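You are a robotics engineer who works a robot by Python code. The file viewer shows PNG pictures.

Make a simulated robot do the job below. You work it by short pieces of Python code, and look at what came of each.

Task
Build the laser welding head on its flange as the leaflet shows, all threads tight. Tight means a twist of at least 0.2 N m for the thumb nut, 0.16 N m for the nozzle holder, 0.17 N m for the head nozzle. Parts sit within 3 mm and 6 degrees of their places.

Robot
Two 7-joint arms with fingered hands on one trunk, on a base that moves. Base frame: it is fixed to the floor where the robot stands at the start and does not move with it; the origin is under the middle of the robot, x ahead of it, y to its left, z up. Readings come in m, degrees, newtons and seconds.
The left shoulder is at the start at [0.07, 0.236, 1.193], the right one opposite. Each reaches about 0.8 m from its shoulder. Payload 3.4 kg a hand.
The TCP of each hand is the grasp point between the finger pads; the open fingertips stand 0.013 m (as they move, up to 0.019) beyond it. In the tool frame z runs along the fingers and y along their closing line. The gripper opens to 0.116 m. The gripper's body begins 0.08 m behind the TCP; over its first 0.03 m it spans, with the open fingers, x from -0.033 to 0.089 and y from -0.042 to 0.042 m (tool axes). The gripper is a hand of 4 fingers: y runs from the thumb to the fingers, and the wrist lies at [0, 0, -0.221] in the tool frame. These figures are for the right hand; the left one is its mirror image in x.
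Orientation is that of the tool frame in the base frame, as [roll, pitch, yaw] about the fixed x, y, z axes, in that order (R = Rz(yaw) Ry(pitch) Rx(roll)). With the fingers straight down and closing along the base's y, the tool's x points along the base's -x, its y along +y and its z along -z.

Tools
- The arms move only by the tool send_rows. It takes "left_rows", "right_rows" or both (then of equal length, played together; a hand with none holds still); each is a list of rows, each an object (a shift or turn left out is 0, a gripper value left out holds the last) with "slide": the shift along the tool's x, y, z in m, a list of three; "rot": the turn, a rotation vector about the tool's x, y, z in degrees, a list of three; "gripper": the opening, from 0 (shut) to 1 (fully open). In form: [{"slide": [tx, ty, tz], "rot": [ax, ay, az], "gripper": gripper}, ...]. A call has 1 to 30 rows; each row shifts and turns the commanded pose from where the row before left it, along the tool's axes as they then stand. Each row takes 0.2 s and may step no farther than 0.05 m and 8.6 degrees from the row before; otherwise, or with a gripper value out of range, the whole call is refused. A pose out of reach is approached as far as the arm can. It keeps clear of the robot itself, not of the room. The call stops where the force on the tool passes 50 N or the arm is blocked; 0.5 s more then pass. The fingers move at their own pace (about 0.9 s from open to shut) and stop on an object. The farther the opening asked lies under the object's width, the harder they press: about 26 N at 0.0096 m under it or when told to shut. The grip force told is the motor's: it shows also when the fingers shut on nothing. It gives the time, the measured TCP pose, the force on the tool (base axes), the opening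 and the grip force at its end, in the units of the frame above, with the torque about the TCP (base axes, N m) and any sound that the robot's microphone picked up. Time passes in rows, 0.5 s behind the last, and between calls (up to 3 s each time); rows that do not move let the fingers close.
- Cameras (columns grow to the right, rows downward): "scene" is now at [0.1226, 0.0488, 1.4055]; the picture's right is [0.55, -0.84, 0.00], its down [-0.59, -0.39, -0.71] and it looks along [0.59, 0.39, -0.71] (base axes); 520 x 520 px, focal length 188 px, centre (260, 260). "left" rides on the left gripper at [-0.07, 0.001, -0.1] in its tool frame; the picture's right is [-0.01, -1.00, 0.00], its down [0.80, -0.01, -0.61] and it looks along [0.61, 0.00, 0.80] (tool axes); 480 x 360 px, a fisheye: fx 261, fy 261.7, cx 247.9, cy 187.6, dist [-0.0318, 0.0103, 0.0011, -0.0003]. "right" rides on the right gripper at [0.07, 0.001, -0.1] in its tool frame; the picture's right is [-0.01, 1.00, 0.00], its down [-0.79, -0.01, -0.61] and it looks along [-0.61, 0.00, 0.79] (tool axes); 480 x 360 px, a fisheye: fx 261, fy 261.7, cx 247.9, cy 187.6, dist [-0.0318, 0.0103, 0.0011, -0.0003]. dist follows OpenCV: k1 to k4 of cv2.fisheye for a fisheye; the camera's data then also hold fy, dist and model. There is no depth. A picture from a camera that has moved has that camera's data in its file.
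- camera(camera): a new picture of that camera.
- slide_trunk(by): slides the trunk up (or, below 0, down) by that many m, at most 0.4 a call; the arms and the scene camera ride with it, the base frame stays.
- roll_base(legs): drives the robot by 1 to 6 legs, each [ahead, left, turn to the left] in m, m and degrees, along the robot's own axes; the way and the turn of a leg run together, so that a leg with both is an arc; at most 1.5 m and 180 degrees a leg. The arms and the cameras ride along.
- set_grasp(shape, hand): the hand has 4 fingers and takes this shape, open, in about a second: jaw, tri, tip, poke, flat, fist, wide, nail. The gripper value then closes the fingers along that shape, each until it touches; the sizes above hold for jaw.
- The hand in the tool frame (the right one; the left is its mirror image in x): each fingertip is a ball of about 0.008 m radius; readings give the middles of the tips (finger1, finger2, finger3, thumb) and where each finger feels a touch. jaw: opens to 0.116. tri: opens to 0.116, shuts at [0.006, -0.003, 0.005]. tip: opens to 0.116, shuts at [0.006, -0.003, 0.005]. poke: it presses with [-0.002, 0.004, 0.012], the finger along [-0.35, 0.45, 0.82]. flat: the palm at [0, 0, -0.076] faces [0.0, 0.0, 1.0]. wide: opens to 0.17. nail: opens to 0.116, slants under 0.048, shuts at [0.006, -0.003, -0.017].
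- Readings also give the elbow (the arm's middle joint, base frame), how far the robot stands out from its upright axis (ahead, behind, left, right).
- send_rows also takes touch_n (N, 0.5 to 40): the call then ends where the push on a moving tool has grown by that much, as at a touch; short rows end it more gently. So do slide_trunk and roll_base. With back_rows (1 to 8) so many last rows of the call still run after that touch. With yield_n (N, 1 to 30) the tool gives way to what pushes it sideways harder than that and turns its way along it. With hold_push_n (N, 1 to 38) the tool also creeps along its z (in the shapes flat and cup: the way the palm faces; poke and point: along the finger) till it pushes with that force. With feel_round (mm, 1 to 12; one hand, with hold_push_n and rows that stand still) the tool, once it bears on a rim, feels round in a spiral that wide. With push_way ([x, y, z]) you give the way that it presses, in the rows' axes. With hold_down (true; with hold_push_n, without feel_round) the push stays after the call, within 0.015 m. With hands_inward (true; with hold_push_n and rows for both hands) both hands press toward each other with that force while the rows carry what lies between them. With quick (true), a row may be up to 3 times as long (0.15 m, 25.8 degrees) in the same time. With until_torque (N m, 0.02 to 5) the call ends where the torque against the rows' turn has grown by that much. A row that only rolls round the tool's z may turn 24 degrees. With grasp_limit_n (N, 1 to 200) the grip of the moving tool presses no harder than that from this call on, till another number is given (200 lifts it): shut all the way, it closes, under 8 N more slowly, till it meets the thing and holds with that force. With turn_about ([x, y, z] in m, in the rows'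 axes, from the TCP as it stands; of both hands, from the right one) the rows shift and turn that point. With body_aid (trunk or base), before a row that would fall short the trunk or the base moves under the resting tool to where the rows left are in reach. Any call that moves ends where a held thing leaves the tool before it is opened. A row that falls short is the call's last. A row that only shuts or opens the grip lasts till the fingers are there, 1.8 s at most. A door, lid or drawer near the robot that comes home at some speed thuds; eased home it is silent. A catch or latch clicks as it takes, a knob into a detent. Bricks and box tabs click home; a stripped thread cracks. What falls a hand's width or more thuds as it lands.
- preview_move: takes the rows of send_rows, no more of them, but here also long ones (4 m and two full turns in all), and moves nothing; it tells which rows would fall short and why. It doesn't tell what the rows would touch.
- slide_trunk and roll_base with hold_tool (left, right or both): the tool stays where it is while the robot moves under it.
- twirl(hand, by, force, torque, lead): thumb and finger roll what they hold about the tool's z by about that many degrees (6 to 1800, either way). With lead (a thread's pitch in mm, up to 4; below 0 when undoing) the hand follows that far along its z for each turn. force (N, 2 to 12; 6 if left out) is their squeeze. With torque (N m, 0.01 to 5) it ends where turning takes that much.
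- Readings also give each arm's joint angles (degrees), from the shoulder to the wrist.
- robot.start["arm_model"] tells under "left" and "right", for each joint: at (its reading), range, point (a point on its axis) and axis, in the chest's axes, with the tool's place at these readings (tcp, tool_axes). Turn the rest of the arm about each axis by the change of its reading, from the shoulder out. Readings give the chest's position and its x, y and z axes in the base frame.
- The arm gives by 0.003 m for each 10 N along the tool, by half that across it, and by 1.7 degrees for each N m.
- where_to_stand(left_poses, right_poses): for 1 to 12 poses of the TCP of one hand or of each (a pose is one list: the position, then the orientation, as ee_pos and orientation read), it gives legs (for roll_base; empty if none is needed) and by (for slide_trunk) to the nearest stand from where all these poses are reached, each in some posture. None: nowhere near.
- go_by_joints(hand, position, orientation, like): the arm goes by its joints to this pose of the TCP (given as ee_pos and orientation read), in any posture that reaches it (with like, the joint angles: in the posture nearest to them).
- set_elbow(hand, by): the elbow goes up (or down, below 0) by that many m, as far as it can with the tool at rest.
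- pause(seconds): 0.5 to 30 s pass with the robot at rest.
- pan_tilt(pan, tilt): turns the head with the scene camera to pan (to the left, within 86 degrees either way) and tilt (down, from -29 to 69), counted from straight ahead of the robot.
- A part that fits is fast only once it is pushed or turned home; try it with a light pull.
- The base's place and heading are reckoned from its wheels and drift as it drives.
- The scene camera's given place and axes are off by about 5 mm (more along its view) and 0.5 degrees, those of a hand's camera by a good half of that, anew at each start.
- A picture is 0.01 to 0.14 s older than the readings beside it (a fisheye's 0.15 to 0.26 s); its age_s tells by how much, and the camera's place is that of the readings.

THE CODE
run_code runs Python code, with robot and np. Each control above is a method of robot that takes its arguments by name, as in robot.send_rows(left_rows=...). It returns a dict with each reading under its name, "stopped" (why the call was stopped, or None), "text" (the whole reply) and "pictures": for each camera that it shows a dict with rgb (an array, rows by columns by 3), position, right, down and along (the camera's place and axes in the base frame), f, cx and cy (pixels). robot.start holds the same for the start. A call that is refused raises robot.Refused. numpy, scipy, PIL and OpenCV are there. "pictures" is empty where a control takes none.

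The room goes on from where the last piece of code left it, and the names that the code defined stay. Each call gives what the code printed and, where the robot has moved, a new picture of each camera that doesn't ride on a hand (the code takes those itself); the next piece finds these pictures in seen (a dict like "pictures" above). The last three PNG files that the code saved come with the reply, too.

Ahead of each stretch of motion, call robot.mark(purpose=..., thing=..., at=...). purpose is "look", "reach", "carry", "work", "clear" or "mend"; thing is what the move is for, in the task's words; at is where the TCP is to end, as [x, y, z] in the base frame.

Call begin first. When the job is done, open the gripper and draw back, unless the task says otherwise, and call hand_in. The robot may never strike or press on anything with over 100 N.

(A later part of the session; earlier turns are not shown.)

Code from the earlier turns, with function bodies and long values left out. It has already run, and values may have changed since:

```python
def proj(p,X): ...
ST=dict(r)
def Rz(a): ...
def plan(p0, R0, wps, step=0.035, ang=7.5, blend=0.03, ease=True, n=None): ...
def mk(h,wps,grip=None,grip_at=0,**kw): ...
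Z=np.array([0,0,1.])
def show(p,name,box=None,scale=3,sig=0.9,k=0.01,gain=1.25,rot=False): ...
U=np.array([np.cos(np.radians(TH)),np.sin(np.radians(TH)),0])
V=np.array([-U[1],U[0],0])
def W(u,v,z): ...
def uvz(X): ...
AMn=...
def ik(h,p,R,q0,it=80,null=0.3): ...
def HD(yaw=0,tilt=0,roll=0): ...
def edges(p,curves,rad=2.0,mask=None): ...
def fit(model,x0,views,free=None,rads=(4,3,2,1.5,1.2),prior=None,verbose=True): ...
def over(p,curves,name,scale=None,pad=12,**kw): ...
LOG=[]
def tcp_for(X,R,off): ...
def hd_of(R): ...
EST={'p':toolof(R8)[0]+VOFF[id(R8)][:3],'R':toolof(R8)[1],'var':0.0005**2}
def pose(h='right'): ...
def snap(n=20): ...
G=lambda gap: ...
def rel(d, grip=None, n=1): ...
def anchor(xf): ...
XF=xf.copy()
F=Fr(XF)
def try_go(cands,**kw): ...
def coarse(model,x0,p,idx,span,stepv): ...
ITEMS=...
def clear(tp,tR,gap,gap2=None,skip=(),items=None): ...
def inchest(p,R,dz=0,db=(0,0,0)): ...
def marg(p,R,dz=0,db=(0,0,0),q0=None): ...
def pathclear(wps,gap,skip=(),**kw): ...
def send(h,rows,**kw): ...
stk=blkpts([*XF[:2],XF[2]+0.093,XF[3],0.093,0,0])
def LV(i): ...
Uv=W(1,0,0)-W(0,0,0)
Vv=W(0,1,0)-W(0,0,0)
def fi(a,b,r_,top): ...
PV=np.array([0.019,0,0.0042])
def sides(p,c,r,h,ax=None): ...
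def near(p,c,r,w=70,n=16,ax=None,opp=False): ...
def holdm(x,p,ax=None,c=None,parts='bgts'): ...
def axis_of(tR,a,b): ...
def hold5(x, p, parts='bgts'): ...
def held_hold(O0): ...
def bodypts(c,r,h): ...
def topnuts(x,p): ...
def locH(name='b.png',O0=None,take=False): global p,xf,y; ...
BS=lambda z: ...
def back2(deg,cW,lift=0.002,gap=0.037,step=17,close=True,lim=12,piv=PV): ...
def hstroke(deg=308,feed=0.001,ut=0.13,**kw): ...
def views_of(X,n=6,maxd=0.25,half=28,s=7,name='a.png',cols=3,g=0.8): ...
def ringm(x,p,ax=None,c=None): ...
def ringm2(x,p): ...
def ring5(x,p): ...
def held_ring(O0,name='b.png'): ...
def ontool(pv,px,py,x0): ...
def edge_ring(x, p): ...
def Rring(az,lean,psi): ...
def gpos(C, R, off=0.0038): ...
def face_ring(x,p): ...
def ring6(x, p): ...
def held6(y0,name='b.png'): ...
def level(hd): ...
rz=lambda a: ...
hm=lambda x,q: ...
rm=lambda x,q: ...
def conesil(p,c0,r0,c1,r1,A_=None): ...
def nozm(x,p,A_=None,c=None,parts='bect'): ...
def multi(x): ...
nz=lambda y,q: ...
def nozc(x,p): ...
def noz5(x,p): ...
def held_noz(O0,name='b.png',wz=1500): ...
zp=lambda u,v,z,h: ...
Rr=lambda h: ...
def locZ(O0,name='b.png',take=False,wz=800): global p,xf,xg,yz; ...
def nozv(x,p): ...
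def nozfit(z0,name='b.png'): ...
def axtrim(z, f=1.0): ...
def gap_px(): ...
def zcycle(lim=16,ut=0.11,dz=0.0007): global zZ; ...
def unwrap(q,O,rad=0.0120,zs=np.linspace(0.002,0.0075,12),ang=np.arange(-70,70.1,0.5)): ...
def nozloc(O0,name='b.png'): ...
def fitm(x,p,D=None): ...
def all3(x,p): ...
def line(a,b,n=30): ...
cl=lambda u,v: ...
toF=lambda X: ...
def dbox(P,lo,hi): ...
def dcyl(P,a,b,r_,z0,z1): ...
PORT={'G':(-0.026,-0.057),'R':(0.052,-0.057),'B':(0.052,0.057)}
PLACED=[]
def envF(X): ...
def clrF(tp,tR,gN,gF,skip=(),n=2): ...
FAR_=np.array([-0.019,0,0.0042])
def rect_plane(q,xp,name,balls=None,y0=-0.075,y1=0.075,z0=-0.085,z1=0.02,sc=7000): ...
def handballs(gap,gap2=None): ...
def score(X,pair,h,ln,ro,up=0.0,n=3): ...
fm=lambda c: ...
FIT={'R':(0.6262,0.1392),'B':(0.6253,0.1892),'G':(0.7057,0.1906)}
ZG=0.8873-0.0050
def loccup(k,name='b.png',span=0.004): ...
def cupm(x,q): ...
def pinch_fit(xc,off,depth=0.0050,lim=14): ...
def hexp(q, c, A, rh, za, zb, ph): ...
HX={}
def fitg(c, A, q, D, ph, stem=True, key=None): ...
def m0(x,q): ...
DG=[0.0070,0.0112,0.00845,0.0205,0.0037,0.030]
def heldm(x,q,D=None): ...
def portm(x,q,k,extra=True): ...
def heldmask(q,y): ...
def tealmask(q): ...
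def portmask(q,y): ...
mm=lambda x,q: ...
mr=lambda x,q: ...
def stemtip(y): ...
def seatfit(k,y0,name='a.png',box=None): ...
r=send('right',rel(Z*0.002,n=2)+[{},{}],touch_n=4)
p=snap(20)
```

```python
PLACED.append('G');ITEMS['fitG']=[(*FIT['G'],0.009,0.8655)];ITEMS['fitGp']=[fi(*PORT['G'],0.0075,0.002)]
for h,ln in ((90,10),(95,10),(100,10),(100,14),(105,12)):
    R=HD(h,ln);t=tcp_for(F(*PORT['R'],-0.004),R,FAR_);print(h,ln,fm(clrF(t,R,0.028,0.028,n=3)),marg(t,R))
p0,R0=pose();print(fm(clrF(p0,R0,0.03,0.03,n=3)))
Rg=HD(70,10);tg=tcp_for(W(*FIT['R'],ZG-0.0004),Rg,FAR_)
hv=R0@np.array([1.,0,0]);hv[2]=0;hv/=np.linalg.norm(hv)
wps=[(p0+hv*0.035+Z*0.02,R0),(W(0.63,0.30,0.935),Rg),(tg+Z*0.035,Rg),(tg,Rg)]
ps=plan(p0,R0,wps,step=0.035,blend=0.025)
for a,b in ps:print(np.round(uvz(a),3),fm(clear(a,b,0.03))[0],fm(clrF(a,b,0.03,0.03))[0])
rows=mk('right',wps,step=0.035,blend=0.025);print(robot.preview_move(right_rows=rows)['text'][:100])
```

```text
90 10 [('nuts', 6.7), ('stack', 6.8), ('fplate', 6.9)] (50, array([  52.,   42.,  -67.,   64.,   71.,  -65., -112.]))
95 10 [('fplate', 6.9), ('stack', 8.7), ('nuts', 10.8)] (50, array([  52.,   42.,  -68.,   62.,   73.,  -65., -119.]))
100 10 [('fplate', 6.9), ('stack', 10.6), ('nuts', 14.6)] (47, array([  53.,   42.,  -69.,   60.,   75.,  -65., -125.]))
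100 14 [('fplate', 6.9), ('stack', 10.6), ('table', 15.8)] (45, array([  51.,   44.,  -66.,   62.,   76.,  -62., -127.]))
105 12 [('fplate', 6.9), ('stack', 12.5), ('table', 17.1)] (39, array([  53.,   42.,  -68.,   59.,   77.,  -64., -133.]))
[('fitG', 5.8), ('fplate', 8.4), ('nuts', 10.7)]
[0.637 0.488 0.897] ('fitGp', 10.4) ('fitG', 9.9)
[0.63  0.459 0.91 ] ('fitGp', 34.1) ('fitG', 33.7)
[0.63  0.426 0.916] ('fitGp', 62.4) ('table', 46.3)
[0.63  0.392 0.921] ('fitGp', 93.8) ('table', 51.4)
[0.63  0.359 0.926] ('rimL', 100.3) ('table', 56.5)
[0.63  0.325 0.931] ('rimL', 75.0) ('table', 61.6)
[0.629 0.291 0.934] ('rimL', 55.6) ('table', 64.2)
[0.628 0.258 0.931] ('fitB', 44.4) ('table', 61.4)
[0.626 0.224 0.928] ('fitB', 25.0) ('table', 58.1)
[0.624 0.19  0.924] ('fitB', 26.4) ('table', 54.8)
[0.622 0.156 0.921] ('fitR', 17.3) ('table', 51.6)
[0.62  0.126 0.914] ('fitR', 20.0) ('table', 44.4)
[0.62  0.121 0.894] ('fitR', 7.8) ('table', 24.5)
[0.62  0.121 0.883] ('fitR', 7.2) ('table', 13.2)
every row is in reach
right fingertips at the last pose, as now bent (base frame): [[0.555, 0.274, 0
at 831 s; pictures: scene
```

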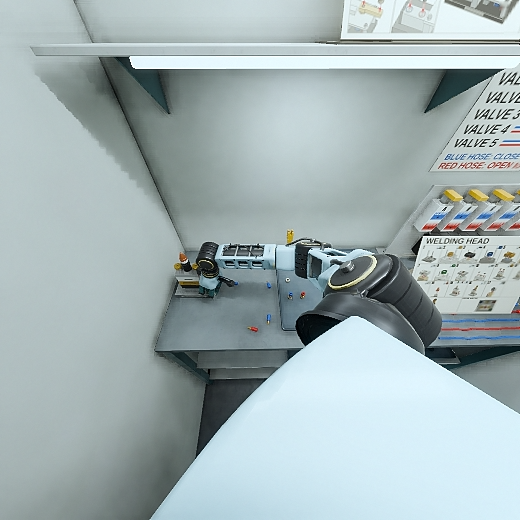

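```python
robot.mark(purpose='clear',thing='green fitting',at=wps[0][0].tolist())
r=send('right',[{'gripper':G(0.030)}])
robot.mark(purpose='reach',thing='red fitting',at=tg.tolist())
r=send('right',mk('right',wps,step=0.035,blend=0.025)+[{},{}])
p=snap();show(p,'a.png',None,2)
xc=loccup('R')
```

```text
t=833.4 stop=None F=[0.0, -0.5, 0.0] T=[0.04, 0.02, 0.0] gap=0.0305 gf=0.1 J=[34.2, 41.7, -51.0, 85.9, 49.8, -73.3, -77.0] elb=[0.57 0.17 1.16]
   n 1 tcp [0.6414 0.5012 0.8894] inn [ 0.8 -0.4 -2.9] hd [7.011e+01 1.002e+01 4.000e-02] tips [[19.1, 23.4, 4.0], [-19.4, 22.8, 4.9], [-18.3, -23.9, 5.1], [19.0, -23.5, 5.4]]
   left_mean force : [-0.02, -0.19, 0.04]
   right_mean force : [-0.1, 1.28, -0.35]
t=836.7 stop=None F=[0.6, 0.0, -0.6] T=[0.01, 0.04, -0.04] gap=0.0304 gf=0.0 J=[2.3, 108.8, -73.8, 116.7, 60.3, -8.9, -73.8] elb=[0.56 0.   1.39]
   n 16 tcp [0.6193 0.1201 0.883 ] inn [-0.4 -1.6  0.6] hd [7.003e+01 1.004e+01 5.000e-02] tips [[18.6, 23.1, 5.5], [-19.4, 22.8, 4.9], [-18.9, -23.0, 5.4], [19.0, -23.5, 5.4]]
   left_mean force : [0.11, -0.19, -0.02]
   right_mean force : [0.47, -0.24, -0.44]
  med|res| 0.16 n 82 / 96
cup [626.35 140.23  -1.18] top in tool [-21.5    0.29   0.67]
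at 837 s; pictures: scene, a.png, b.png
```

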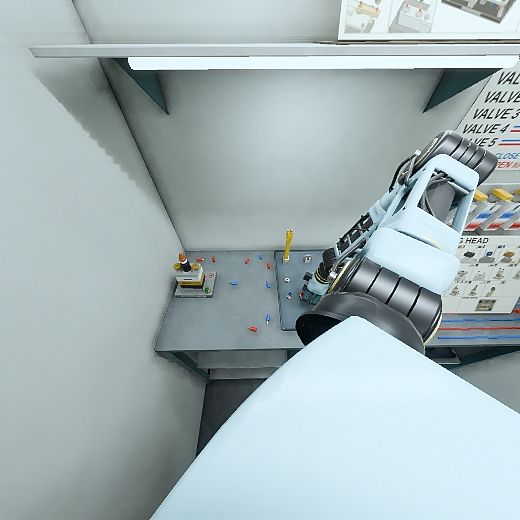

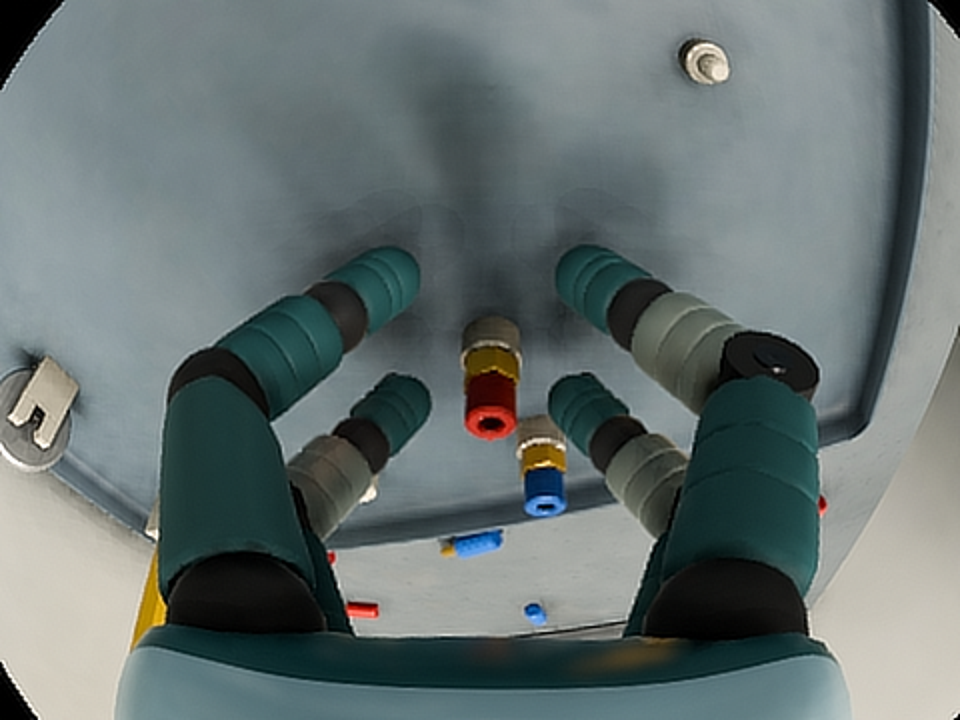

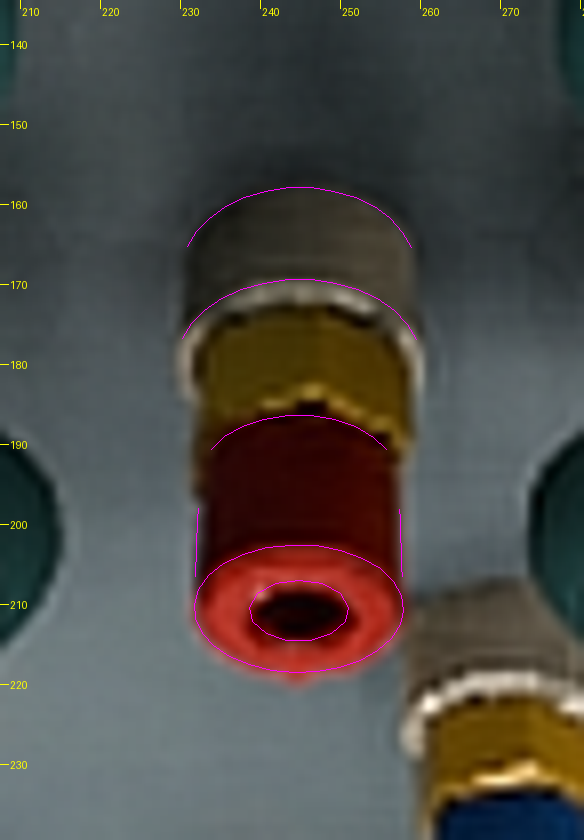

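```python
r=pinch_fit(xc,FAR_+np.array([-0.0006,0,0]),depth=0.0047)
ok=r['right_touch'][1] is not None and r['right_touch'][2] is not None and np.linalg.norm(r['right_mean force'])<3
print(ok)
if ok:
    robot.mark(purpose='carry',thing='red fitting',at=tcp_for(F(*PORT['R'],-0.003),HD(103,10),FAR_).tolist())
    r=send('right',[{'slide':(EST['R'].T@(Z*dz)).tolist()} for dz in (0.003,0.005,0.010,0.018,0.012)]+[{}])
p=snap();show(p,'a.png',(200,130,290,230),10,gain=1.8)
```

```text
trim [ 0.16  1.28 -0.9 ]
t=839.5 stop=None F=[-1.0, -0.4, -0.4] T=[-0.01, 0.0, 0.01] gap=0.0023 gf=14.5 J=[2.3, 108.4, -73.7, 116.5, 60.2, -9.3, -73.7] elb=[0.56 0.   1.39]
   n 5 tcp [0.6201 0.1211 0.8821] inn [ 1.8 -0.9 -0. ] hd [7.009e+01 1.005e+01 7.000e-02] tips [[19.1, 5.8, 3.7], [-19.2, 13.0, 3.9], [-19.2, -12.1, 3.8], [18.8, -4.1, 3.7]]
   left_mean force : [0.02, -0.06, 0.09]
   right_mean force : [-0.08, 0.01, -0.15]
   right_touch : [None, [-0.0197, 0.0057, 0.0035], [-0.018, -0.007, 0.0034], None]
  grip 14.5 gap 0.0023 t 0.0 tips [[19.1, 5.8, 3.7], [-19.2, 13.0, 3.9], [-19.2, -12.1, 3.8], [18.8, -4.1, 3.7]] touch [None, [-0.0197, 0.0057, 0.0035], [-0.018, -0.007, 0.0034], None] F [-1.0, -0.4, -0.4]
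True
t=841.1 stop=None F=[-0.7, 0.9, 0.0] T=[-0.02, 0.01, -0.03] gap=0.0023 gf=14.2 J=[-5.0, 120.5, -67.5, 124.0, 75.5, -4.5, -83.5] elb=[0.56 0.03 1.44]
   n 6 tcp [0.6202 0.1215 0.93  ] inn [ 0.1  1.3 -0.5] hd [7.013e+01 1.005e+01 3.000e-02] tips [[19.1, 5.8, 3.7], [-19.2, 13.0, 3.9], [-19.2, -12.1, 3.8], [18.8, -4.1, 3.7]]
   right_touch : [None, [-0.0185, 0.0057, 0.0037], [-0.0182, -0.0068, 0.0043], None]
at 841 s; pictures: scene, a.png
```

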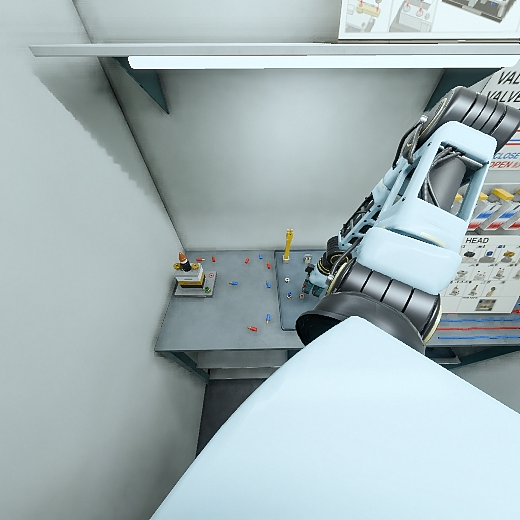

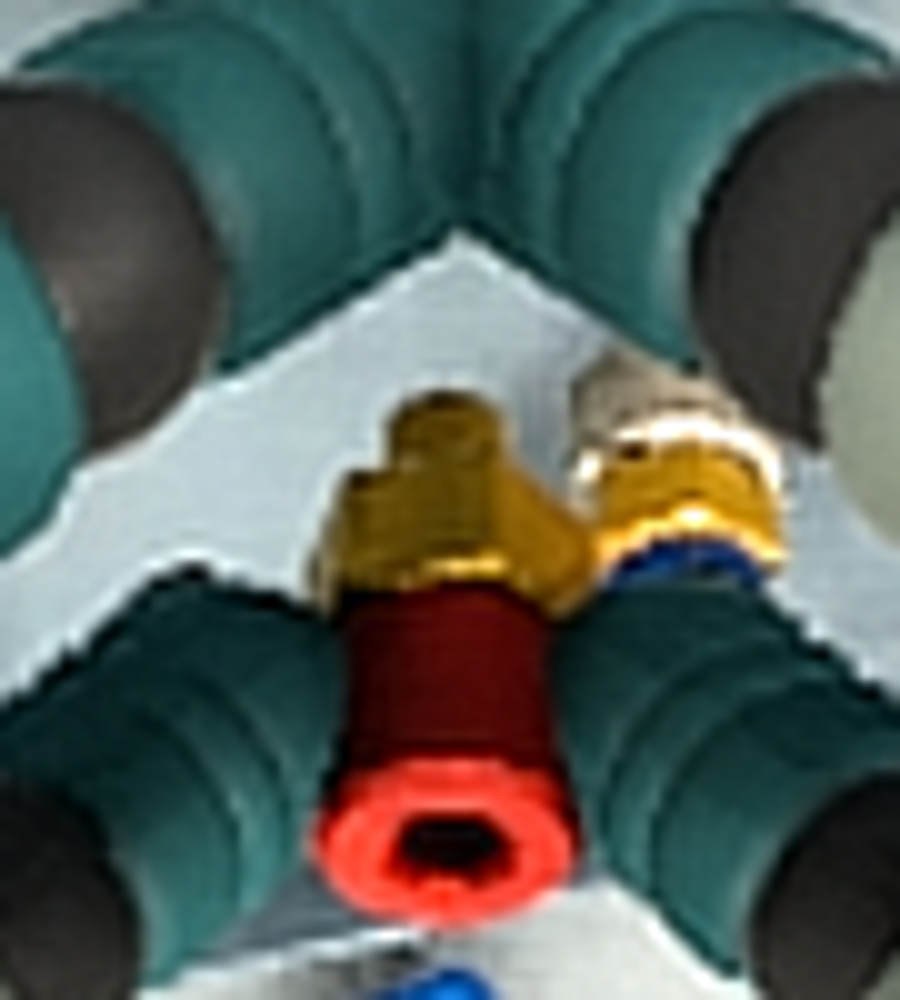

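```python
def heldfit(O0,ph0=None,name='b.png',wz=1500):
    p.pop('mask',None);best=None
    for ph in ([ph0] if ph0 is not None else range(0,60,6)):
        HX.clear();x0=coarse(heldm,np.array([*O0,0,0,ph]),p,[0,1,3,4],[0.0024,0.0012,6,3],[0.0004,0.0004,2,1.5])
        y=fit(heldm,x0,[p],rads=(2,1.5,1.2),prior=lambda x:np.array([(x[2]-O0[2])*wz]),verbose=False)
        E=edges(p,heldm(y,p),1.2,None);res_=np.abs(((proj(p,np.vstack(heldm(y,p)))-E[0])*E[1]).sum(1));sc_=(E[2]*(res_<0.4)).mean()
        if best is None or sc_>best[0]:best=(sc_,y,dict(HX))
    y=best[1];HX.clear();HX.update(best[2]);print('held',(y[:3]*1e3).round(2),y[3:].round(1),round(best[0],2));over(p,heldm(y,p),name,pad=10,gain=1.6);return y
yh=heldfit([-0.0205,0,-0.0006])
q=LV(len(LOG)-2)
```

```text
held [-20.57   0.07  -2.55] [-0.1 -0.4 40.7] 0.57
at 841 s; pictures: b.png
```

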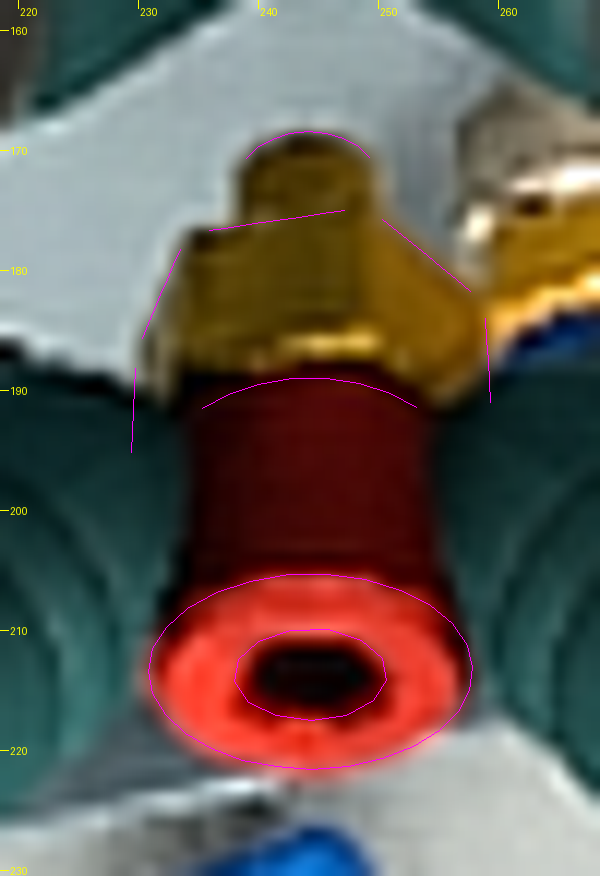

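```python
ITEMS['fitR']=[(*FIT['R'],0.009,0.8655)]
Rp=HD(103,10);tp_=tcp_for(F(*PORT['R'],-0.020+0.0065+DG[5]),Rp,yh[:3])
wps=[(tp_-Vv*0.07+Uv*0.012+Z*0.022,Rp),(tp_,Rp)]
ps=plan(*pose(),wps,step=0.032)
print(len(ps),[ (fm(clrF(a,b,0.0,0.008))[0]) for a,b in ps[-6:]],pathclear(wps,0.008,step=0.032))
r=try_go([wps],step=0.032)
p=snap(40);show(p,'a.png',None,2)
def portfit(k,y,name='b.png'):
    p['mask']=portmask(p,y);mm=lambda x,q:portm(x,q,k);mr=lambda x,q:portm(x,q,k,False)
    x=coarse(mr,XF[:3],p,[0,1],[0.004,0.004],[0.0003]*2);x=fit(mr,x,[p],free=[0,1],rads=(1.5,1.2,1.0));print('port shift',((x-XF[:3])*1e3).round(2))
    over(p,mr(x,p)+heldm(y,p),name,pad=8,gain=1.8);return x
x=portfit('R',yh)
```

```text
15 [('table', 55.7), ('table', 55.0), ('table', 50.8), ('fplate', 32.3), ('stack', 22.7), ('stack', 13.0)] ('plate', np.float64(14.1))
path 0 15
t=845.2 stop=None F=[0.9, -0.5, -0.1] T=[0.0, -0.07, 0.0] gap=0.0023 gf=14.2 J=[40.2, 33.7, -36.6, 60.8, 53.2, -78.2, -134.2] elb=[0.57 0.21 1.16]
   n 17 tcp [0.7293 0.4992 0.9019] inn [-0.4 -0.6 -1.1] hd [103.05   9.68  -0.19] tips [[19.1, 5.8, 3.7], [-19.1, 11.1, 4.3], [-19.2, -12.1, 3.8], [18.8, -4.1, 3.7]]
   left_mean force : [-0.14, 0.21, -0.25]
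   right_mean force : [0.29, 0.1, -0.36]
   right_touch : [None, [-0.0192, 0.0056, 0.0038], [-0.0185, -0.0071, 0.004], None]
  med|res| 0.13 n 32 / 110
port shift [-0.19 -0.7   0.  ]
at 845 s; pictures: scene, a.png, b.png
```

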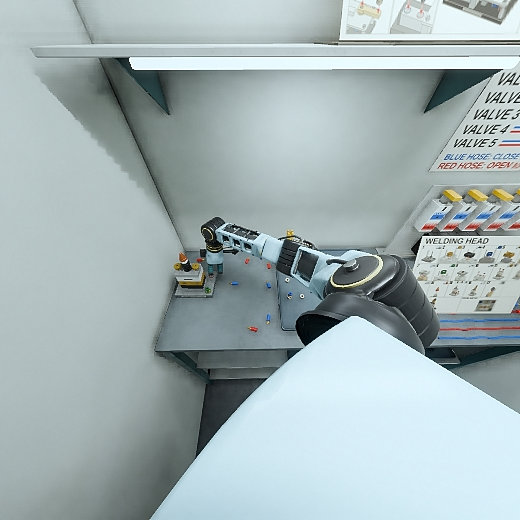

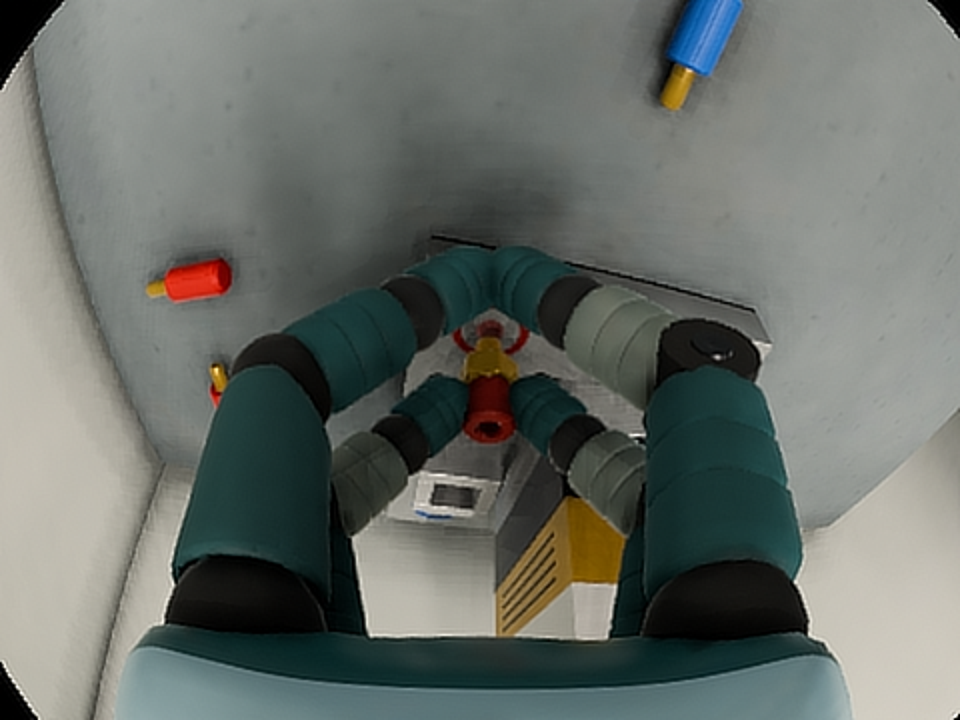

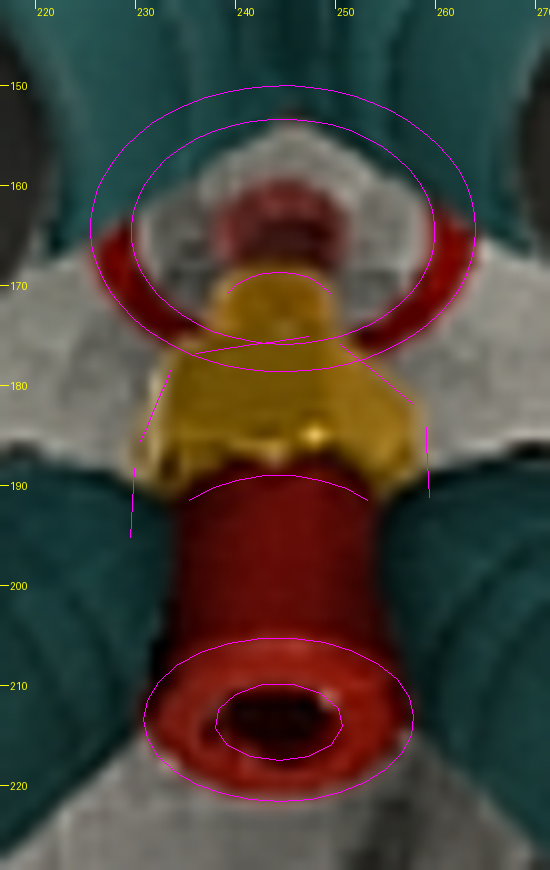

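```python
yh=heldfit([-0.0202,0,-0.0022],ph0=40.7)
anchor(np.array([*x,XF[3]]))
d=F(*PORT['R'],-0.020)-stemtip(yh);print(uvz(d)*1e3);h0=-d[2];d[2]=-0.002
r=send('right',rel(d)+[{}]+rel(-Z*(h0-0.002+0.007),n=8),touch_n=3.5)
dep=lambda k:((toF(stemtip(yh))-np.array([*PORT[k],-0.02]))*1e3).round(1)
print('stem tip rel port',dep('R'))
if not r['stopped']:
    robot.mark(purpose='work',thing='red fitting',at=(EST['p']-Z*0.005).tolist())
    r=send('right',rel(-Z*0.0095,n=8)+[{},{}],touch_n=11,grasp_limit_n=18)
    print('stem tip rel port',dep('R'),r.get('heard'))
p=snap();show(p,'a.png',(205,140,288,230),10,gain=2.0)
```

```text
held [-2.065e+01 -2.000e-02 -2.110e+00] [ 0.9 -0.4 28.6] 0.42
anchor shift mm [0.19 0.7  0.  ]
[-0.30103614 -0.12614945 -5.3767998 ]
t=847.7 stop=None F=[0.5, 0.2, -0.9] T=[-0.01, 0.05, 0.01] gap=0.0023 gf=14.1 J=[40.1, 32.6, -37.0, 58.2, 52.9, -76.3, -135.4] elb=[0.56 0.22 1.16]
   n 10 tcp [0.7292 0.4998 0.8894] inn [ 1.  -0.3 -1.2] hd [103.04   9.69  -0.19] tips [[19.1, 5.8, 3.7], [-19.1, 11.1, 4.3], [-19.2, -12.1, 3.8], [18.8, -4.1, 3.7]]
   right_touch : [None, [-0.0186, 0.006, 0.0044], [-0.018, -0.0065, 0.0032], None]
stem tip rel port [ 0.1 -0.  -7.1]
t=849.8 stop=None F=[-2.1, -0.8, 10.0] T=[0.14, 0.15, 0.06] gap=0.0024 gf=18.2 J=[40.2, 31.9, -37.0, 56.5, 53.0, -75.1, -136.3] elb=[0.56 0.22 1.16]
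   n 10 tcp [0.7295 0.4999 0.8844] inn [0.3 0.1 4.5] hd [102.98  10.22  -0.4 ] tips [[19.1, 5.8, 3.7], [-19.1, 11.1, 4.3], [-19.4, -11.3, 4.5], [18.8, -4.1, 3.7]]
   left_mean force : [0.1, 0.07, 0.15]
   right_mean force : [-1.13, -1.04, 8.87]
   right_touch : [None, [-0.0193, 0.0067, 0.0042], [-0.0179, -0.0074, 0.0042], None]
   heard : snap
stem tip rel port [  0.4   0.  -11.9] snap
at 850 s; pictures: scene, b.png, a.png
```

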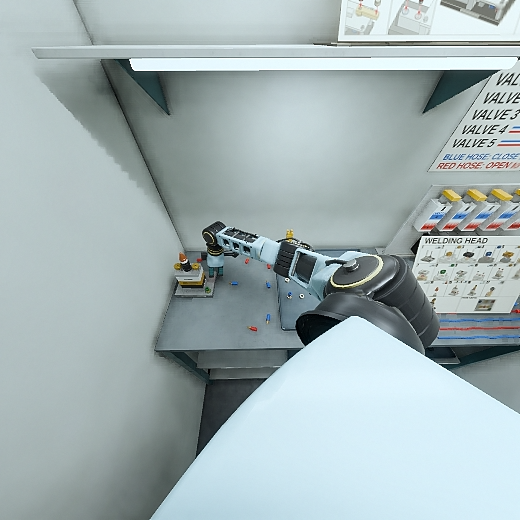

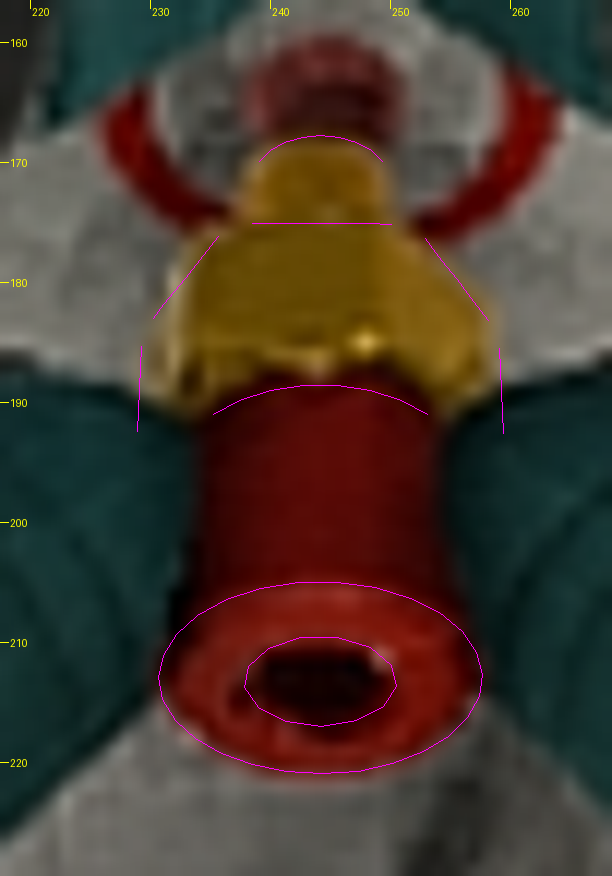

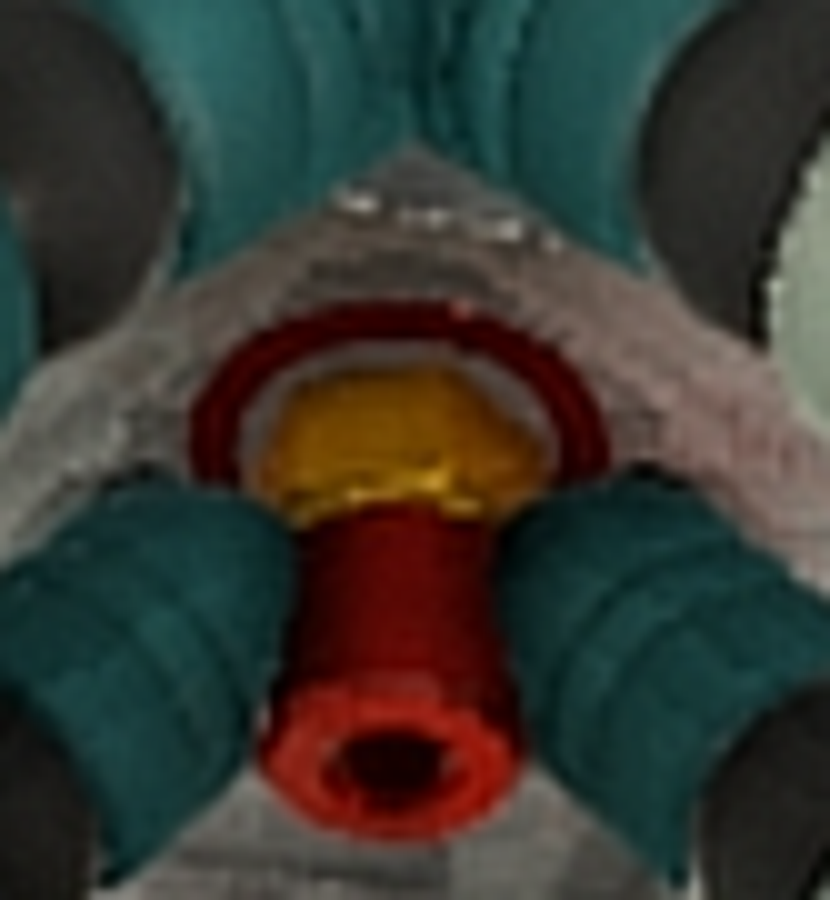

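```python
PLACED.append('R');ITEMS['fitRp']=[fi(*PORT['R'],0.0075,0.002)]
print(AMn['right']['range'].tolist(),robot.start['stands out'])
XB=F(*PORT['B'],-0.003)
def P_(X,h,ln,off,ro=0):R=HD(h,ln,ro);return tcp_for(X,R,off),R
tasks={'B2F':P_(XB,154,14,FAR_),'B2N':P_(XB,-26,-14,PV),'B1F':P_(W(0.6253,0.1892,0.883),110,14,FAR_),'B1N':P_(W(0.6253,0.1892,0.883),-50,-14,PV),
 'A1':P_(W(0.812,0.188,1.03),0,0,PV),'A1u':P_(W(0.812,0.188,1.08),0,0,PV),'A2':P_(F(0.052,0,0.155),0,0,PV),'A2u':P_(F(0.052,0,0.20),0,0,PV),'W1':P_(W(0.821,0.0885,0.885),0,5,PV),'W1b':P_(W(0.821,0.0885,0.894),90,5,PV)}
def best_ik(p_,R_,dz,db):
    out=[]
    for q0 in ([40,33,-37,60,53,-78,j7] for j7 in (-130,-40,50)):
        q,e,m,pts=ik('right',*inchest(p_,R_,dz,db),q0);out.append((round(m) if e<0.002 else -round(e*1e3),q,pts))
    return max(out,key=lambda t:t[0])
for dyaw in (0,25,35,45):
    for dz in (0,-0.06,-0.12):
        print(dyaw,dz,{k:best_ik(*v,dz,(0,0,dyaw))[0] for k,v in tasks.items()})
```

```text
[[-66.0, 170.0], [-23.0, 147.0], [-147.0, 147.0], [2.0, 144.0], [-164.0, 164.0], [-115.0, 115.0], [-172.0, 172.0]] [0.395, 0.263, 0.558, 0.29]
0 0 {'B2F': -75, 'B2N': -70, 'B1F': 17, 'B1N': 39, 'A1': 36, 'A1u': 36, 'A2': 27, 'A2u': 24, 'W1': 61, 'W1b': 14}
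0 -0.06 {'B2F': -56, 'B2N': -53, 'B1F': 18, 'B1N': 30, 'A1': 35, 'A1u': 18, 'A2': 23, 'A2u': 19, 'W1': 53, 'W1b': 15}
0 -0.12 {'B2F': -45, 'B2N': -41, 'B1F': 18, 'B1N': 24, 'A1': 16, 'A1u': 7, 'A2': 18, 'A2u': 13, 'W1': 46, 'W1b': 18}
25 0 {'B2F': 16, 'B2N': 16, 'B1F': 37, 'B1N': 38, 'A1': 21, 'A1u': 17, 'A2': 29, 'A2u': 24, 'W1': 32, 'W1b': -5}
25 -0.06 {'B2F': 19, 'B2N': 35, 'B1F': 27, 'B1N': 15, 'A1': 17, 'A1u': 15, 'A2': 22, 'A2u': 17, 'W1': 23, 'W1b': 3}
25 -0.12 {'B2F': 12, 'B2N': 31, 'B1F': 15, 'B1N': 9, 'A1': 15, 'A1u': 14, 'A2': 15, 'A2u': 10, 'W1': 15, 'W1b': 5}
35 0 {'B2F': 22, 'B2N': 40, 'B1F': 43, 'B1N': 42, 'A1': 9, 'A1u': 6, 'A2': 44, 'A2u': 38, 'W1': 34, 'W1b': -48}
35 -0.06 {'B2F': 10, 'B2N': 38, 'B1F': 35, 'B1N': 36, 'A1': 5, 'A1u': 3, 'A2': 37, 'A2u': 32, 'W1': 25, 'W1b': -27}
35 -0.12 {'B2F': 2, 'B2N': 34, 'B1F': 27, 'B1N': 8, 'A1': 3, 'A1u': 3, 'A2': 30, 'A2u': 26, 'W1': 16, 'W1b': -15}
45 0 {'B2F': 20, 'B2N': 43, 'B1F': -87, 'B1N': 16, 'A1': 10, 'A1u': 4, 'A2': 34, 'A2u': 31, 'W1': 14, 'W1b': 14}
45 -0.06 {'B2F': 11, 'B2N': 33, 'B1F': -73, 'B1N': 32, 'A1': 3, 'A1u': -4, 'A2': 30, 'A2u': 28, 'W1': 16, 'W1b': 16}
45 -0.12 {'B2F': 2, 'B2N': 41, 'B1F': 30, 'B1N': 31, 'A1': -8, 'A1u': -52, 'A2': 28, 'A2u': 25, 'W1': 15, 'W1b': -74}
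at 850 s; pictures: none, as the robot has not moved
```

```python
_envF=envF
def envF(X):
    o=_envF(X);o['wallL']=o['wallL']+0.002;return o
def score2(pair,h,ln,ro,zt=-0.0035,up=0.0,g=0.0145):
    off=PV if pair=='N' else FAR_;R=HD(h,ln,ro);tp=tcp_for(F(*PORT['B'],zt),R,off);sk=('fitB',)
    gg=(0.0075,-0.006) if pair=='N' else (-0.006,0.0075)
    a=clrF(tp,R,*gg,n=4);b=clrF(tp+Z*up,R,g,g,n=4);return min(a[0][1],b[0][1]+1.0),a,b
out=[]
for h in np.arange(144,170,1.5):
    for ln in np.arange(4,24,1.5):
        for ro in (0,-2,-4,2):
            s_=score2('F',h,ln,ro);out.append((s_[0],h,ln,ro,s_[1],s_[2]))
out.sort(key=lambda t:-t[0])
for ro in (2,0,-2,-4):
    for o in [o for o in out if o[3]==ro][:3]:print(np.round(o[:4],1),fm(o[4]),fm(o[5]))
def armpts(p_,R_,dz,db,q0):
    q,e,m,pts=ik('right',*inchest(p_,R_,dz,db),q0);c=np.array(ST['chest position'])+Z*dz+db[0]*U+db[1]*V;A=Rz(db[2])@np.array(ST['chest axes']).T
    return q.round(),round(m),round(e*1e3),uvz(c+np.array(pts)@A.T)
for dy in (25,30,35):
    q,m,e,pts=armpts(*tasks['B2F'],0,(0,0,dy),[40,33,-37,60,53,-78,-130]);print(dy,q,m,e,pts[[1,3,5]].round(3).tolist())
```

```text
[  1.1 154.5  13.    2. ] [('wallL', 2.0), ('fplate', 2.8), ('stack', 3.6), ('sock', 4.7)] [('wallL', 0.1), ('fplate', 0.4), ('sock', 1.1), ('stack', 2.7)]
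[  1.  153.   11.5   2. ] [('stack', 1.6), ('wallL', 2.2), ('fplate', 3.2), ('sock', 3.7)] [('sock', 0.0), ('wallL', 0.4), ('stack', 0.7), ('fplate', 1.0)]
[  0.9 153.   13.    2. ] [('fplate', 2.4), ('stack', 2.5), ('wallL', 2.7), ('sock', 3.7)] [('sock', -0.1), ('fplate', 0.1), ('wallL', 0.8), ('stack', 1.6)]
[  1.3 154.5  11.5   0. ] [('stack', 1.9), ('wallL', 2.8), ('fplate', 3.5), ('sock', 3.9)] [('sock', 0.3), ('fplate', 0.8), ('wallL', 0.9), ('stack', 1.0)]
[  1.3 156.   11.5   0. ] [('wallL', 2.2), ('stack', 3.0), ('fplate', 3.8), ('sock', 4.9)] [('wallL', 0.3), ('fplate', 1.2), ('sock', 1.5), ('stack', 2.2)]
[  1.3 156.   13.    0. ] [('wallL', 2.6), ('fplate', 3.1), ('stack', 3.9), ('sock', 4.8)] [('fplate', 0.3), ('wallL', 0.7), ('sock', 1.5), ('stack', 3.0)]
[  2.  157.5  11.5  -2. ] [('wallL', 2.9), ('stack', 3.4), ('fplate', 4.1), ('sock', 5.1)] [('wallL', 1.0), ('fplate', 1.2), ('sock', 2.0), ('stack', 2.6)]
[  1.7 156.   11.5  -2. ] [('stack', 2.2), ('wallL', 3.5), ('fplate', 3.7), ('sock', 4.0)] [('fplate', 0.7), ('sock', 0.8), ('stack', 1.4), ('wallL', 1.6)]
[  1.7 159.   13.   -2. ] [('wallL', 2.7), ('fplate', 3.7), ('stack', 5.4), ('sock', 6.1)] [('wallL', 0.7), ('fplate', 0.7), ('sock', 3.3), ('stack', 4.6)]
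[  2.4 159.   10.   -4. ] [('stack', 3.0), ('wallL', 3.3), ('fplate', 5.1), ('sock', 5.2)] [('wallL', 1.4), ('fplate', 2.0), ('stack', 2.2), ('sock', 2.4)]
[  2.2 159.   11.5  -4. ] [('wallL', 3.7), ('stack', 3.8), ('fplate', 4.3), ('sock', 5.0)] [('fplate', 1.2), ('wallL', 1.7), ('sock', 2.5), ('stack', 3.0)]
[  2.2 160.5  11.5  -4. ] [('wallL', 3.1), ('fplate', 4.7), ('sock', 4.8), ('stack', 5.0)] [('wallL', 1.2), ('fplate', 1.6), ('sock', 3.1), ('stack', 4.3)]
25 [  54.   44.  -56.   22.   87.  -73. -172.] 0 119 [[0.374, 0.271, 1.33], [0.586, 0.405, 1.217], [0.79, 0.6, 1.103]]
30 [  43.   55.  -48.   35.   89.  -73. -172.] 0 99 [[0.372, 0.293, 1.33], [0.603, 0.388, 1.214], [0.791, 0.6, 1.103]]
35 [  28.   62.  -35.   43.   89.  -72. -172.] 0 92 [[0.369, 0.314, 1.33], [0.609, 0.384, 1.214], [0.791, 0.601, 1.102]]
at 850 s; pictures: none, as the robot has not moved
```

```python
out=[]
for h in np.arange(-34,-10,1.5):
    for ln in np.arange(-22,-5,1.5):
        for ro in (0,2,4):
            s_=score2('N',h,ln,ro);out.append((s_[0],h,ln,ro,s_[1],s_[2]))
out.sort(key=lambda t:-t[0])
for ro in (0,2,4):
    for o in [o for o in out if o[3]==ro][:3]:print(np.round(o[:4],1),fm(o[4]),fm(o[5]))
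R=HD(-23.5,-12,2);t=tcp_for(F(*PORT['B'],-0.0035),R,PV);hb=handballs(0.0145,0.0145);E=envF(t+hb[:,:3]@R.T)
for i in range(len(hb)-17,len(hb)):
    k=min(E,key=lambda k:E[k][i]);print(hb[i],k,round((E[k][i]-hb[i,3])*1e3,1),(toF(t+R@hb[i,:3])*1e3).round())
for dy in (25,30,35):
    q,m,e,pts=armpts(t,R,0,(0,0,dy),[40,33,-37,60,53,-78,0]);a_,b_=pts[3],pts[5];nz=uvz(F(0,0,0.18));s_=np.clip((nz-a_)@(b_-a_)/((b_-a_)@(b_-a_)),0,1)
    print(dy,q,m,e,pts[[1,3,5]].round(3).tolist(),'forearm axis to nozzle tip',round(np.linalg.norm(a_+s_*(b_-a_)-nz),3))
```

```text
[  1.7 -25.  -11.5   0. ] [('stack', 2.3), ('wallL', 2.6), ('fplate', 3.6), ('sock', 4.2)] [('sock', 0.7), ('wallL', 0.7), ('fplate', 1.0), ('stack', 1.4)]
[  1.4 -23.5 -13.    0. ] [('wallL', 2.4), ('fplate', 3.2), ('stack', 4.2), ('sock', 5.1)] [('fplate', 0.4), ('wallL', 0.4), ('sock', 1.9), ('stack', 3.4)]
[  1.3 -25.  -10.    0. ] [('stack', 1.4), ('wallL', 2.2), ('fplate', 4.4), ('sock', 4.5)] [('wallL', 0.3), ('stack', 0.5), ('sock', 0.8), ('fplate', 1.9)]
[  1.9 -23.5 -11.5   2. ] [('stack', 2.6), ('wallL', 3.3), ('fplate', 3.8), ('sock', 4.4)] [('fplate', 0.9), ('sock', 1.2), ('wallL', 1.4), ('stack', 1.8)]
[  1.8 -22.  -11.5   2. ] [('wallL', 2.7), ('stack', 3.7), ('fplate', 4.2), ('sock', 5.4)] [('wallL', 0.8), ('fplate', 1.3), ('sock', 2.4), ('stack', 3.0)]
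[  1.7 -23.5 -10.    2. ] [('stack', 1.7), ('wallL', 2.9), ('sock', 4.5), ('fplate', 4.6)] [('stack', 0.9), ('wallL', 1.0), ('sock', 1.1), ('fplate', 1.8)]
[  1.8 -22.  -11.5   4. ] [('nuts', 2.1), ('stack', 3.0), ('wallL', 4.1), ('fplate', 4.1)] [('fplate', 0.8), ('sock', 1.7), ('nuts', 2.1), ('wallL', 2.2)]
[  1.7 -19.  -13.    4. ] [('nuts', 1.7), ('wallL', 3.3), ('stack', 3.4), ('fplate', 4.1)] [('fplate', 0.9), ('wallL', 1.3), ('nuts', 1.7), ('sock', 2.9)]
[  1.7 -17.5 -14.5   4. ] [('nuts', 2.5), ('stack', 2.8), ('wallL', 3.0), ('fplate', 3.7)] [('fplate', 0.7), ('wallL', 1.0), ('nuts', 2.5), ('sock', 2.6)]
[-0.007 -0.016 -0.102  0.027] stack 33.7 [88. 20. 94.]
[-0.007 -0.016 -0.125  0.027] stack 41.9 [ 92.  18. 117.]
[ 0.007 -0.016 -0.102  0.027] stack 21.3 [75. 26. 97.]
[ 0.007 -0.016 -0.125  0.027] stack 31.4 [ 79.  23. 120.]
[-0.007  0.    -0.102  0.027] stack 40.1 [94. 35. 95.]
[-0.007  0.    -0.125  0.027] stack 48.1 [ 98.  32. 117.]
[ 0.007  0.    -0.102  0.027] stack 27.6 [82. 40. 98.]
[ 0.007  0.    -0.125  0.027] stack 37.4 [ 86.  38. 120.]
[-0.007  0.016 -0.102  0.027] wallL 30.9 [101.  50.  95.]
[-0.007  0.016 -0.125  0.027] wallL 33.5 [105.  47. 118.]
[ 0.007  0.016 -0.102  0.027] wallL 25.4 [88. 55. 98.]
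[ 0.007  0.016 -0.125  0.027] wallL 28.1 [ 92.  52. 121.]
[ 0.072  0.    -0.1    0.02 ] nuts 6.6 [ 23.  65. 109.]
[ 0.05   0.    -0.115  0.012] stack 22.3 [ 45.  55. 119.]
[-0.038  0.    -0.125  0.014] wallL 73.2 [126.  21. 111.]
[ 0.     0.    -0.165  0.04 ] wallL 37.0 [ 99.  31. 158.]
[ 0.     0.    -0.221  0.06 ] wallL 23.4 [109.  24. 213.]
25 [ 46.  45. -38.  31.  72. -75. -17.] 29 0 [[0.374, 0.271, 1.33], [0.589, 0.386, 1.203], [0.783, 0.599, 1.104]] forearm axis to nozzle tip 0.089
30 [ 35.  54. -34.  41.  78. -74. -14.] 39 0 [[0.372, 0.293, 1.33], [0.602, 0.375, 1.203], [0.783, 0.599, 1.104]] forearm axis to nozzle tip 0.092
35 [ 22.  61. -25.  48.  83. -72. -12.] 43 0 [[0.369, 0.314, 1.33], [0.608, 0.372, 1.208], [0.783, 0.599, 1.104]] forearm axis to nozzle tip 0.094
at 850 s; pictures: none, as the robot has not moved
```

```python
print(XF,(toF(stk)*1e3).round(1))
```

```text
[ 0.67353635  0.57631653  0.89106418 -0.53      ] [[-28. -43.  93.]
 [-28. -43.   0.]
 [-28.  43.  93.]
 [-28.  43.   0.]
 [ 28. -43.  93.]
 [ 28. -43.   0.]
 [ 28.  43.  93.]
 [ 28.  43.   0.]]
at 850 s; pictures: none, as the robot has not moved
```

```python
r=send('right',rel(Z*0.0072,n=4)+[{},{}])
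fz=r['right_mean force'][2];print('pull',fz)
robot.mark(purpose='clear',thing='red fitting',at=(EST['p']-Vv*0.035+Z*0.02).tolist())
r=send('right',[{'gripper':G(0.030)}],reset=True)
p=snap();show(p,'a.png',(185,120,308,250),7,gain=2.0)
p0,R0=pose();hv=R0@np.array([1.,0,0]);hv[2]=0;hv/=np.linalg.norm(hv)
Rg=HD(-15,-12);tg=tcp_for(W(*FIT['B'],0.8873-0.0045),Rg,PV)
wps=[(p0+hv*0.04+Z*0.025,R0),(W(0.68,0.30,0.955),HD(25,-5)),(tg+Z*0.04,Rg),(tg,Rg)]
ps=plan(p0,R0,wps,step=0.035,ang=8.2,blend=0.025)
for a,b in ps:print(np.round(uvz(a),3),round(hd_of(b)[0]),fm(clear(a,b,0.03))[0],fm(clrF(a,b,0.03,0.03))[0])
rows=mk('right',wps,step=0.035,ang=8.2,blend=0.025);print(robot.preview_move(right_rows=rows)['text'][:100])
```

```text
t=851.1 stop=None F=[-2.1, 0.4, -0.1] T=[0.01, -0.01, 0.06] gap=0.0019 gf=17.3 J=[40.2, 32.3, -37.1, 57.4, 52.9, -75.9, -135.8] elb=[0.57 0.22 1.16]
   n 6 tcp [0.7301 0.5008 0.8857] inn [ 0.6  1.  -5.9] hd [103.     9.7   -0.13] tips [[19.1, 5.8, 3.7], [-19.1, 11.1, 4.3], [-19.4, -11.3, 4.5], [18.8, -4.1, 3.7]]
   left_mean force : [-0.3, 0.12, -0.11]
   right_mean force : [-2.07, -0.17, -0.37]
   right_touch : [None, [-0.0186, 0.0058, 0.0042], [-0.0178, -0.0058, 0.0034], None]
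pull -0.37
t=852.2 stop=None F=[0.6, 0.5, 0.3] T=[-0.03, -0.01, 0.01] gap=0.0295 gf=0.0 J=[40.2, 32.3, -37.0, 57.4, 52.8, -75.9, -135.7] elb=[0.57 0.22 1.16]
   n 1 tcp [0.7313 0.4996 0.8865] inn [ 1.2 -1.2  0.8] hd [102.84   9.7   -0.14] tips [[19.0, 23.2, 4.3], [-19.2, 23.8, 5.2], [-19.6, -23.9, 5.8], [18.2, -22.7, 5.1]]
   left_mean force : [-0.13, 0.22, 0.03]
   right_mean force : [-1.17, 0.21, -0.46]
[0.734 0.486 0.895] 103 ('fitRp', 10.1) ('fitR', 9.6)
[0.738 0.46  0.911] 102 ('fitRp', 33.7) ('fitR', 33.2)
[0.733 0.443 0.916] 94 ('fitRp', 48.9) ('table', 47.0)
[0.727 0.426 0.921] 86 ('fitRp', 63.0) ('table', 51.6)
[0.721 0.41  0.925] 78 ('fitRp', 77.4) ('table', 56.2)
[0.715 0.394 0.93 ] 70 ('fitRp', 92.0) ('table', 61.0)
[0.709 0.378 0.934] 63 ('nutR', 103.0) ('table', 65.9)
[0.703 0.362 0.938] 55 ('rimL', 106.8) ('table', 70.8)
[0.697 0.346 0.943] 47 ('rimL', 96.1) ('table', 75.2)
[0.691 0.329 0.947] 39 ('rimL', 88.1) ('table', 79.3)
[0.685 0.313 0.951] 31 ('rimL', 82.9) ('table', 83.5)
[0.679 0.295 0.953] 24 ('rimL', 77.8) ('table', 85.0)
[0.672 0.273 0.948] 16 ('rimL', 65.5) ('table', 79.0)
[0.665 0.25  0.941] 8 ('fitB', 53.4) ('table', 72.2)
[0.658 0.228 0.935] 0 ('fitB', 38.4) ('table', 65.4)
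[0.651 0.205 0.929] -8 ('fitB', 30.9) ('table', 58.8)
[0.645 0.187 0.917] -15 ('fitB', 22.7) ('table', 47.0)
[0.644 0.184 0.895] -15 ('fitB', 8.2) ('table', 24.6)
[0.644 0.184 0.883] -15 ('fitB', 7.2) ('table', 12.8)
every row is in reach
right fingertips at the last pose, as now bent (base frame): [[0.545, 0.382, 0
at 852 s; pictures: scene, a.png
```

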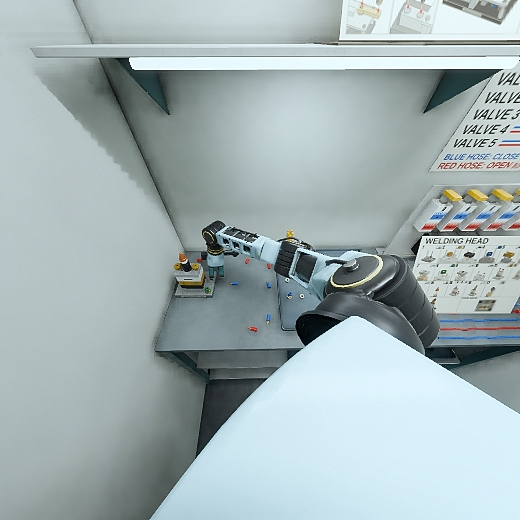

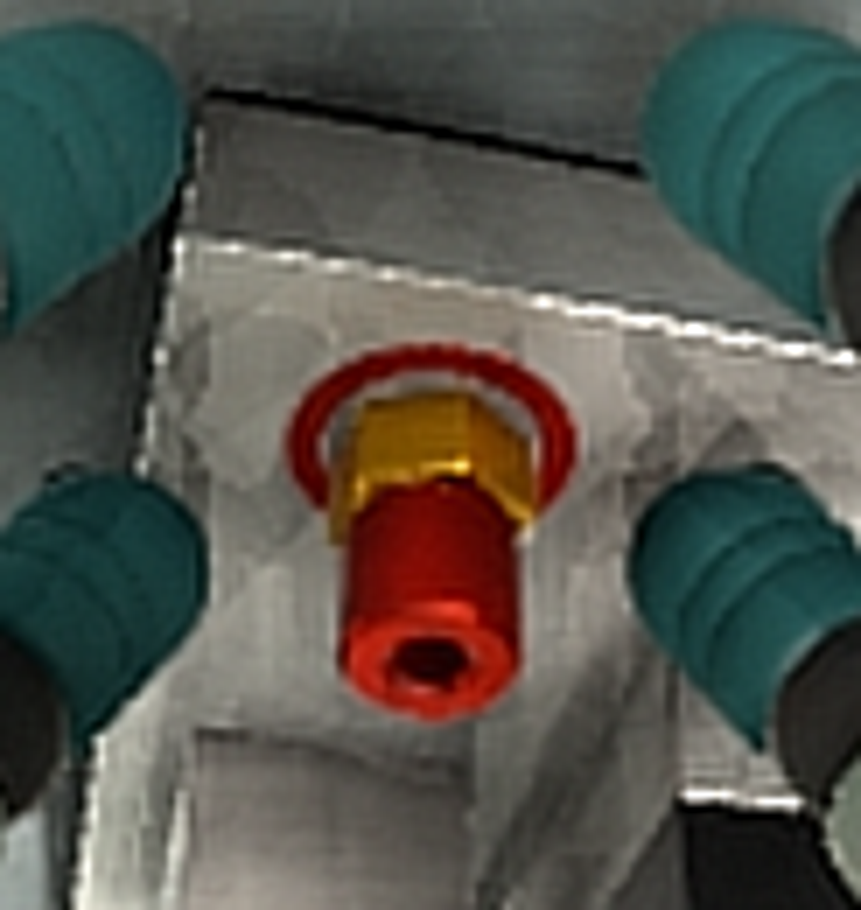

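```python
robot.mark(purpose='reach',thing='blue fitting',at=tg.tolist())
r=send('right',rows+[{},{}])
p=snap();show(p,'a.png',None,2)
xc=loccup('B')
```

```text
t=857.0 stop=None F=[-0.2, -0.3, 0.1] T=[0.02, 0.01, -0.01] gap=0.0293 gf=0.0 J=[-36.3, 51.5, 20.5, 102.5, 65.6, -83.3, -29.0] elb=[ 0.48 -0.03  1.18]
   n 21 tcp [0.6439 0.1838 0.8825] inn [-0.3 -0.5 -0.7] hd [-14.99 -12.05  -0.06] tips [[19.0, 23.2, 4.3], [-19.2, 23.8, 5.2], [-18.8, -22.6, 5.1], [18.2, -22.7, 5.1]]
   left_mean force : [-0.22, -0.02, 0.04]
   right_mean force : [0.22, 0.09, -0.47]
  med|res| 0.26 n 74 / 96
cup [626.72 189.06  -4.5 ] top in tool [17.61  0.62  3.45]
at 857 s; pictures: scene, a.png, b.png
```

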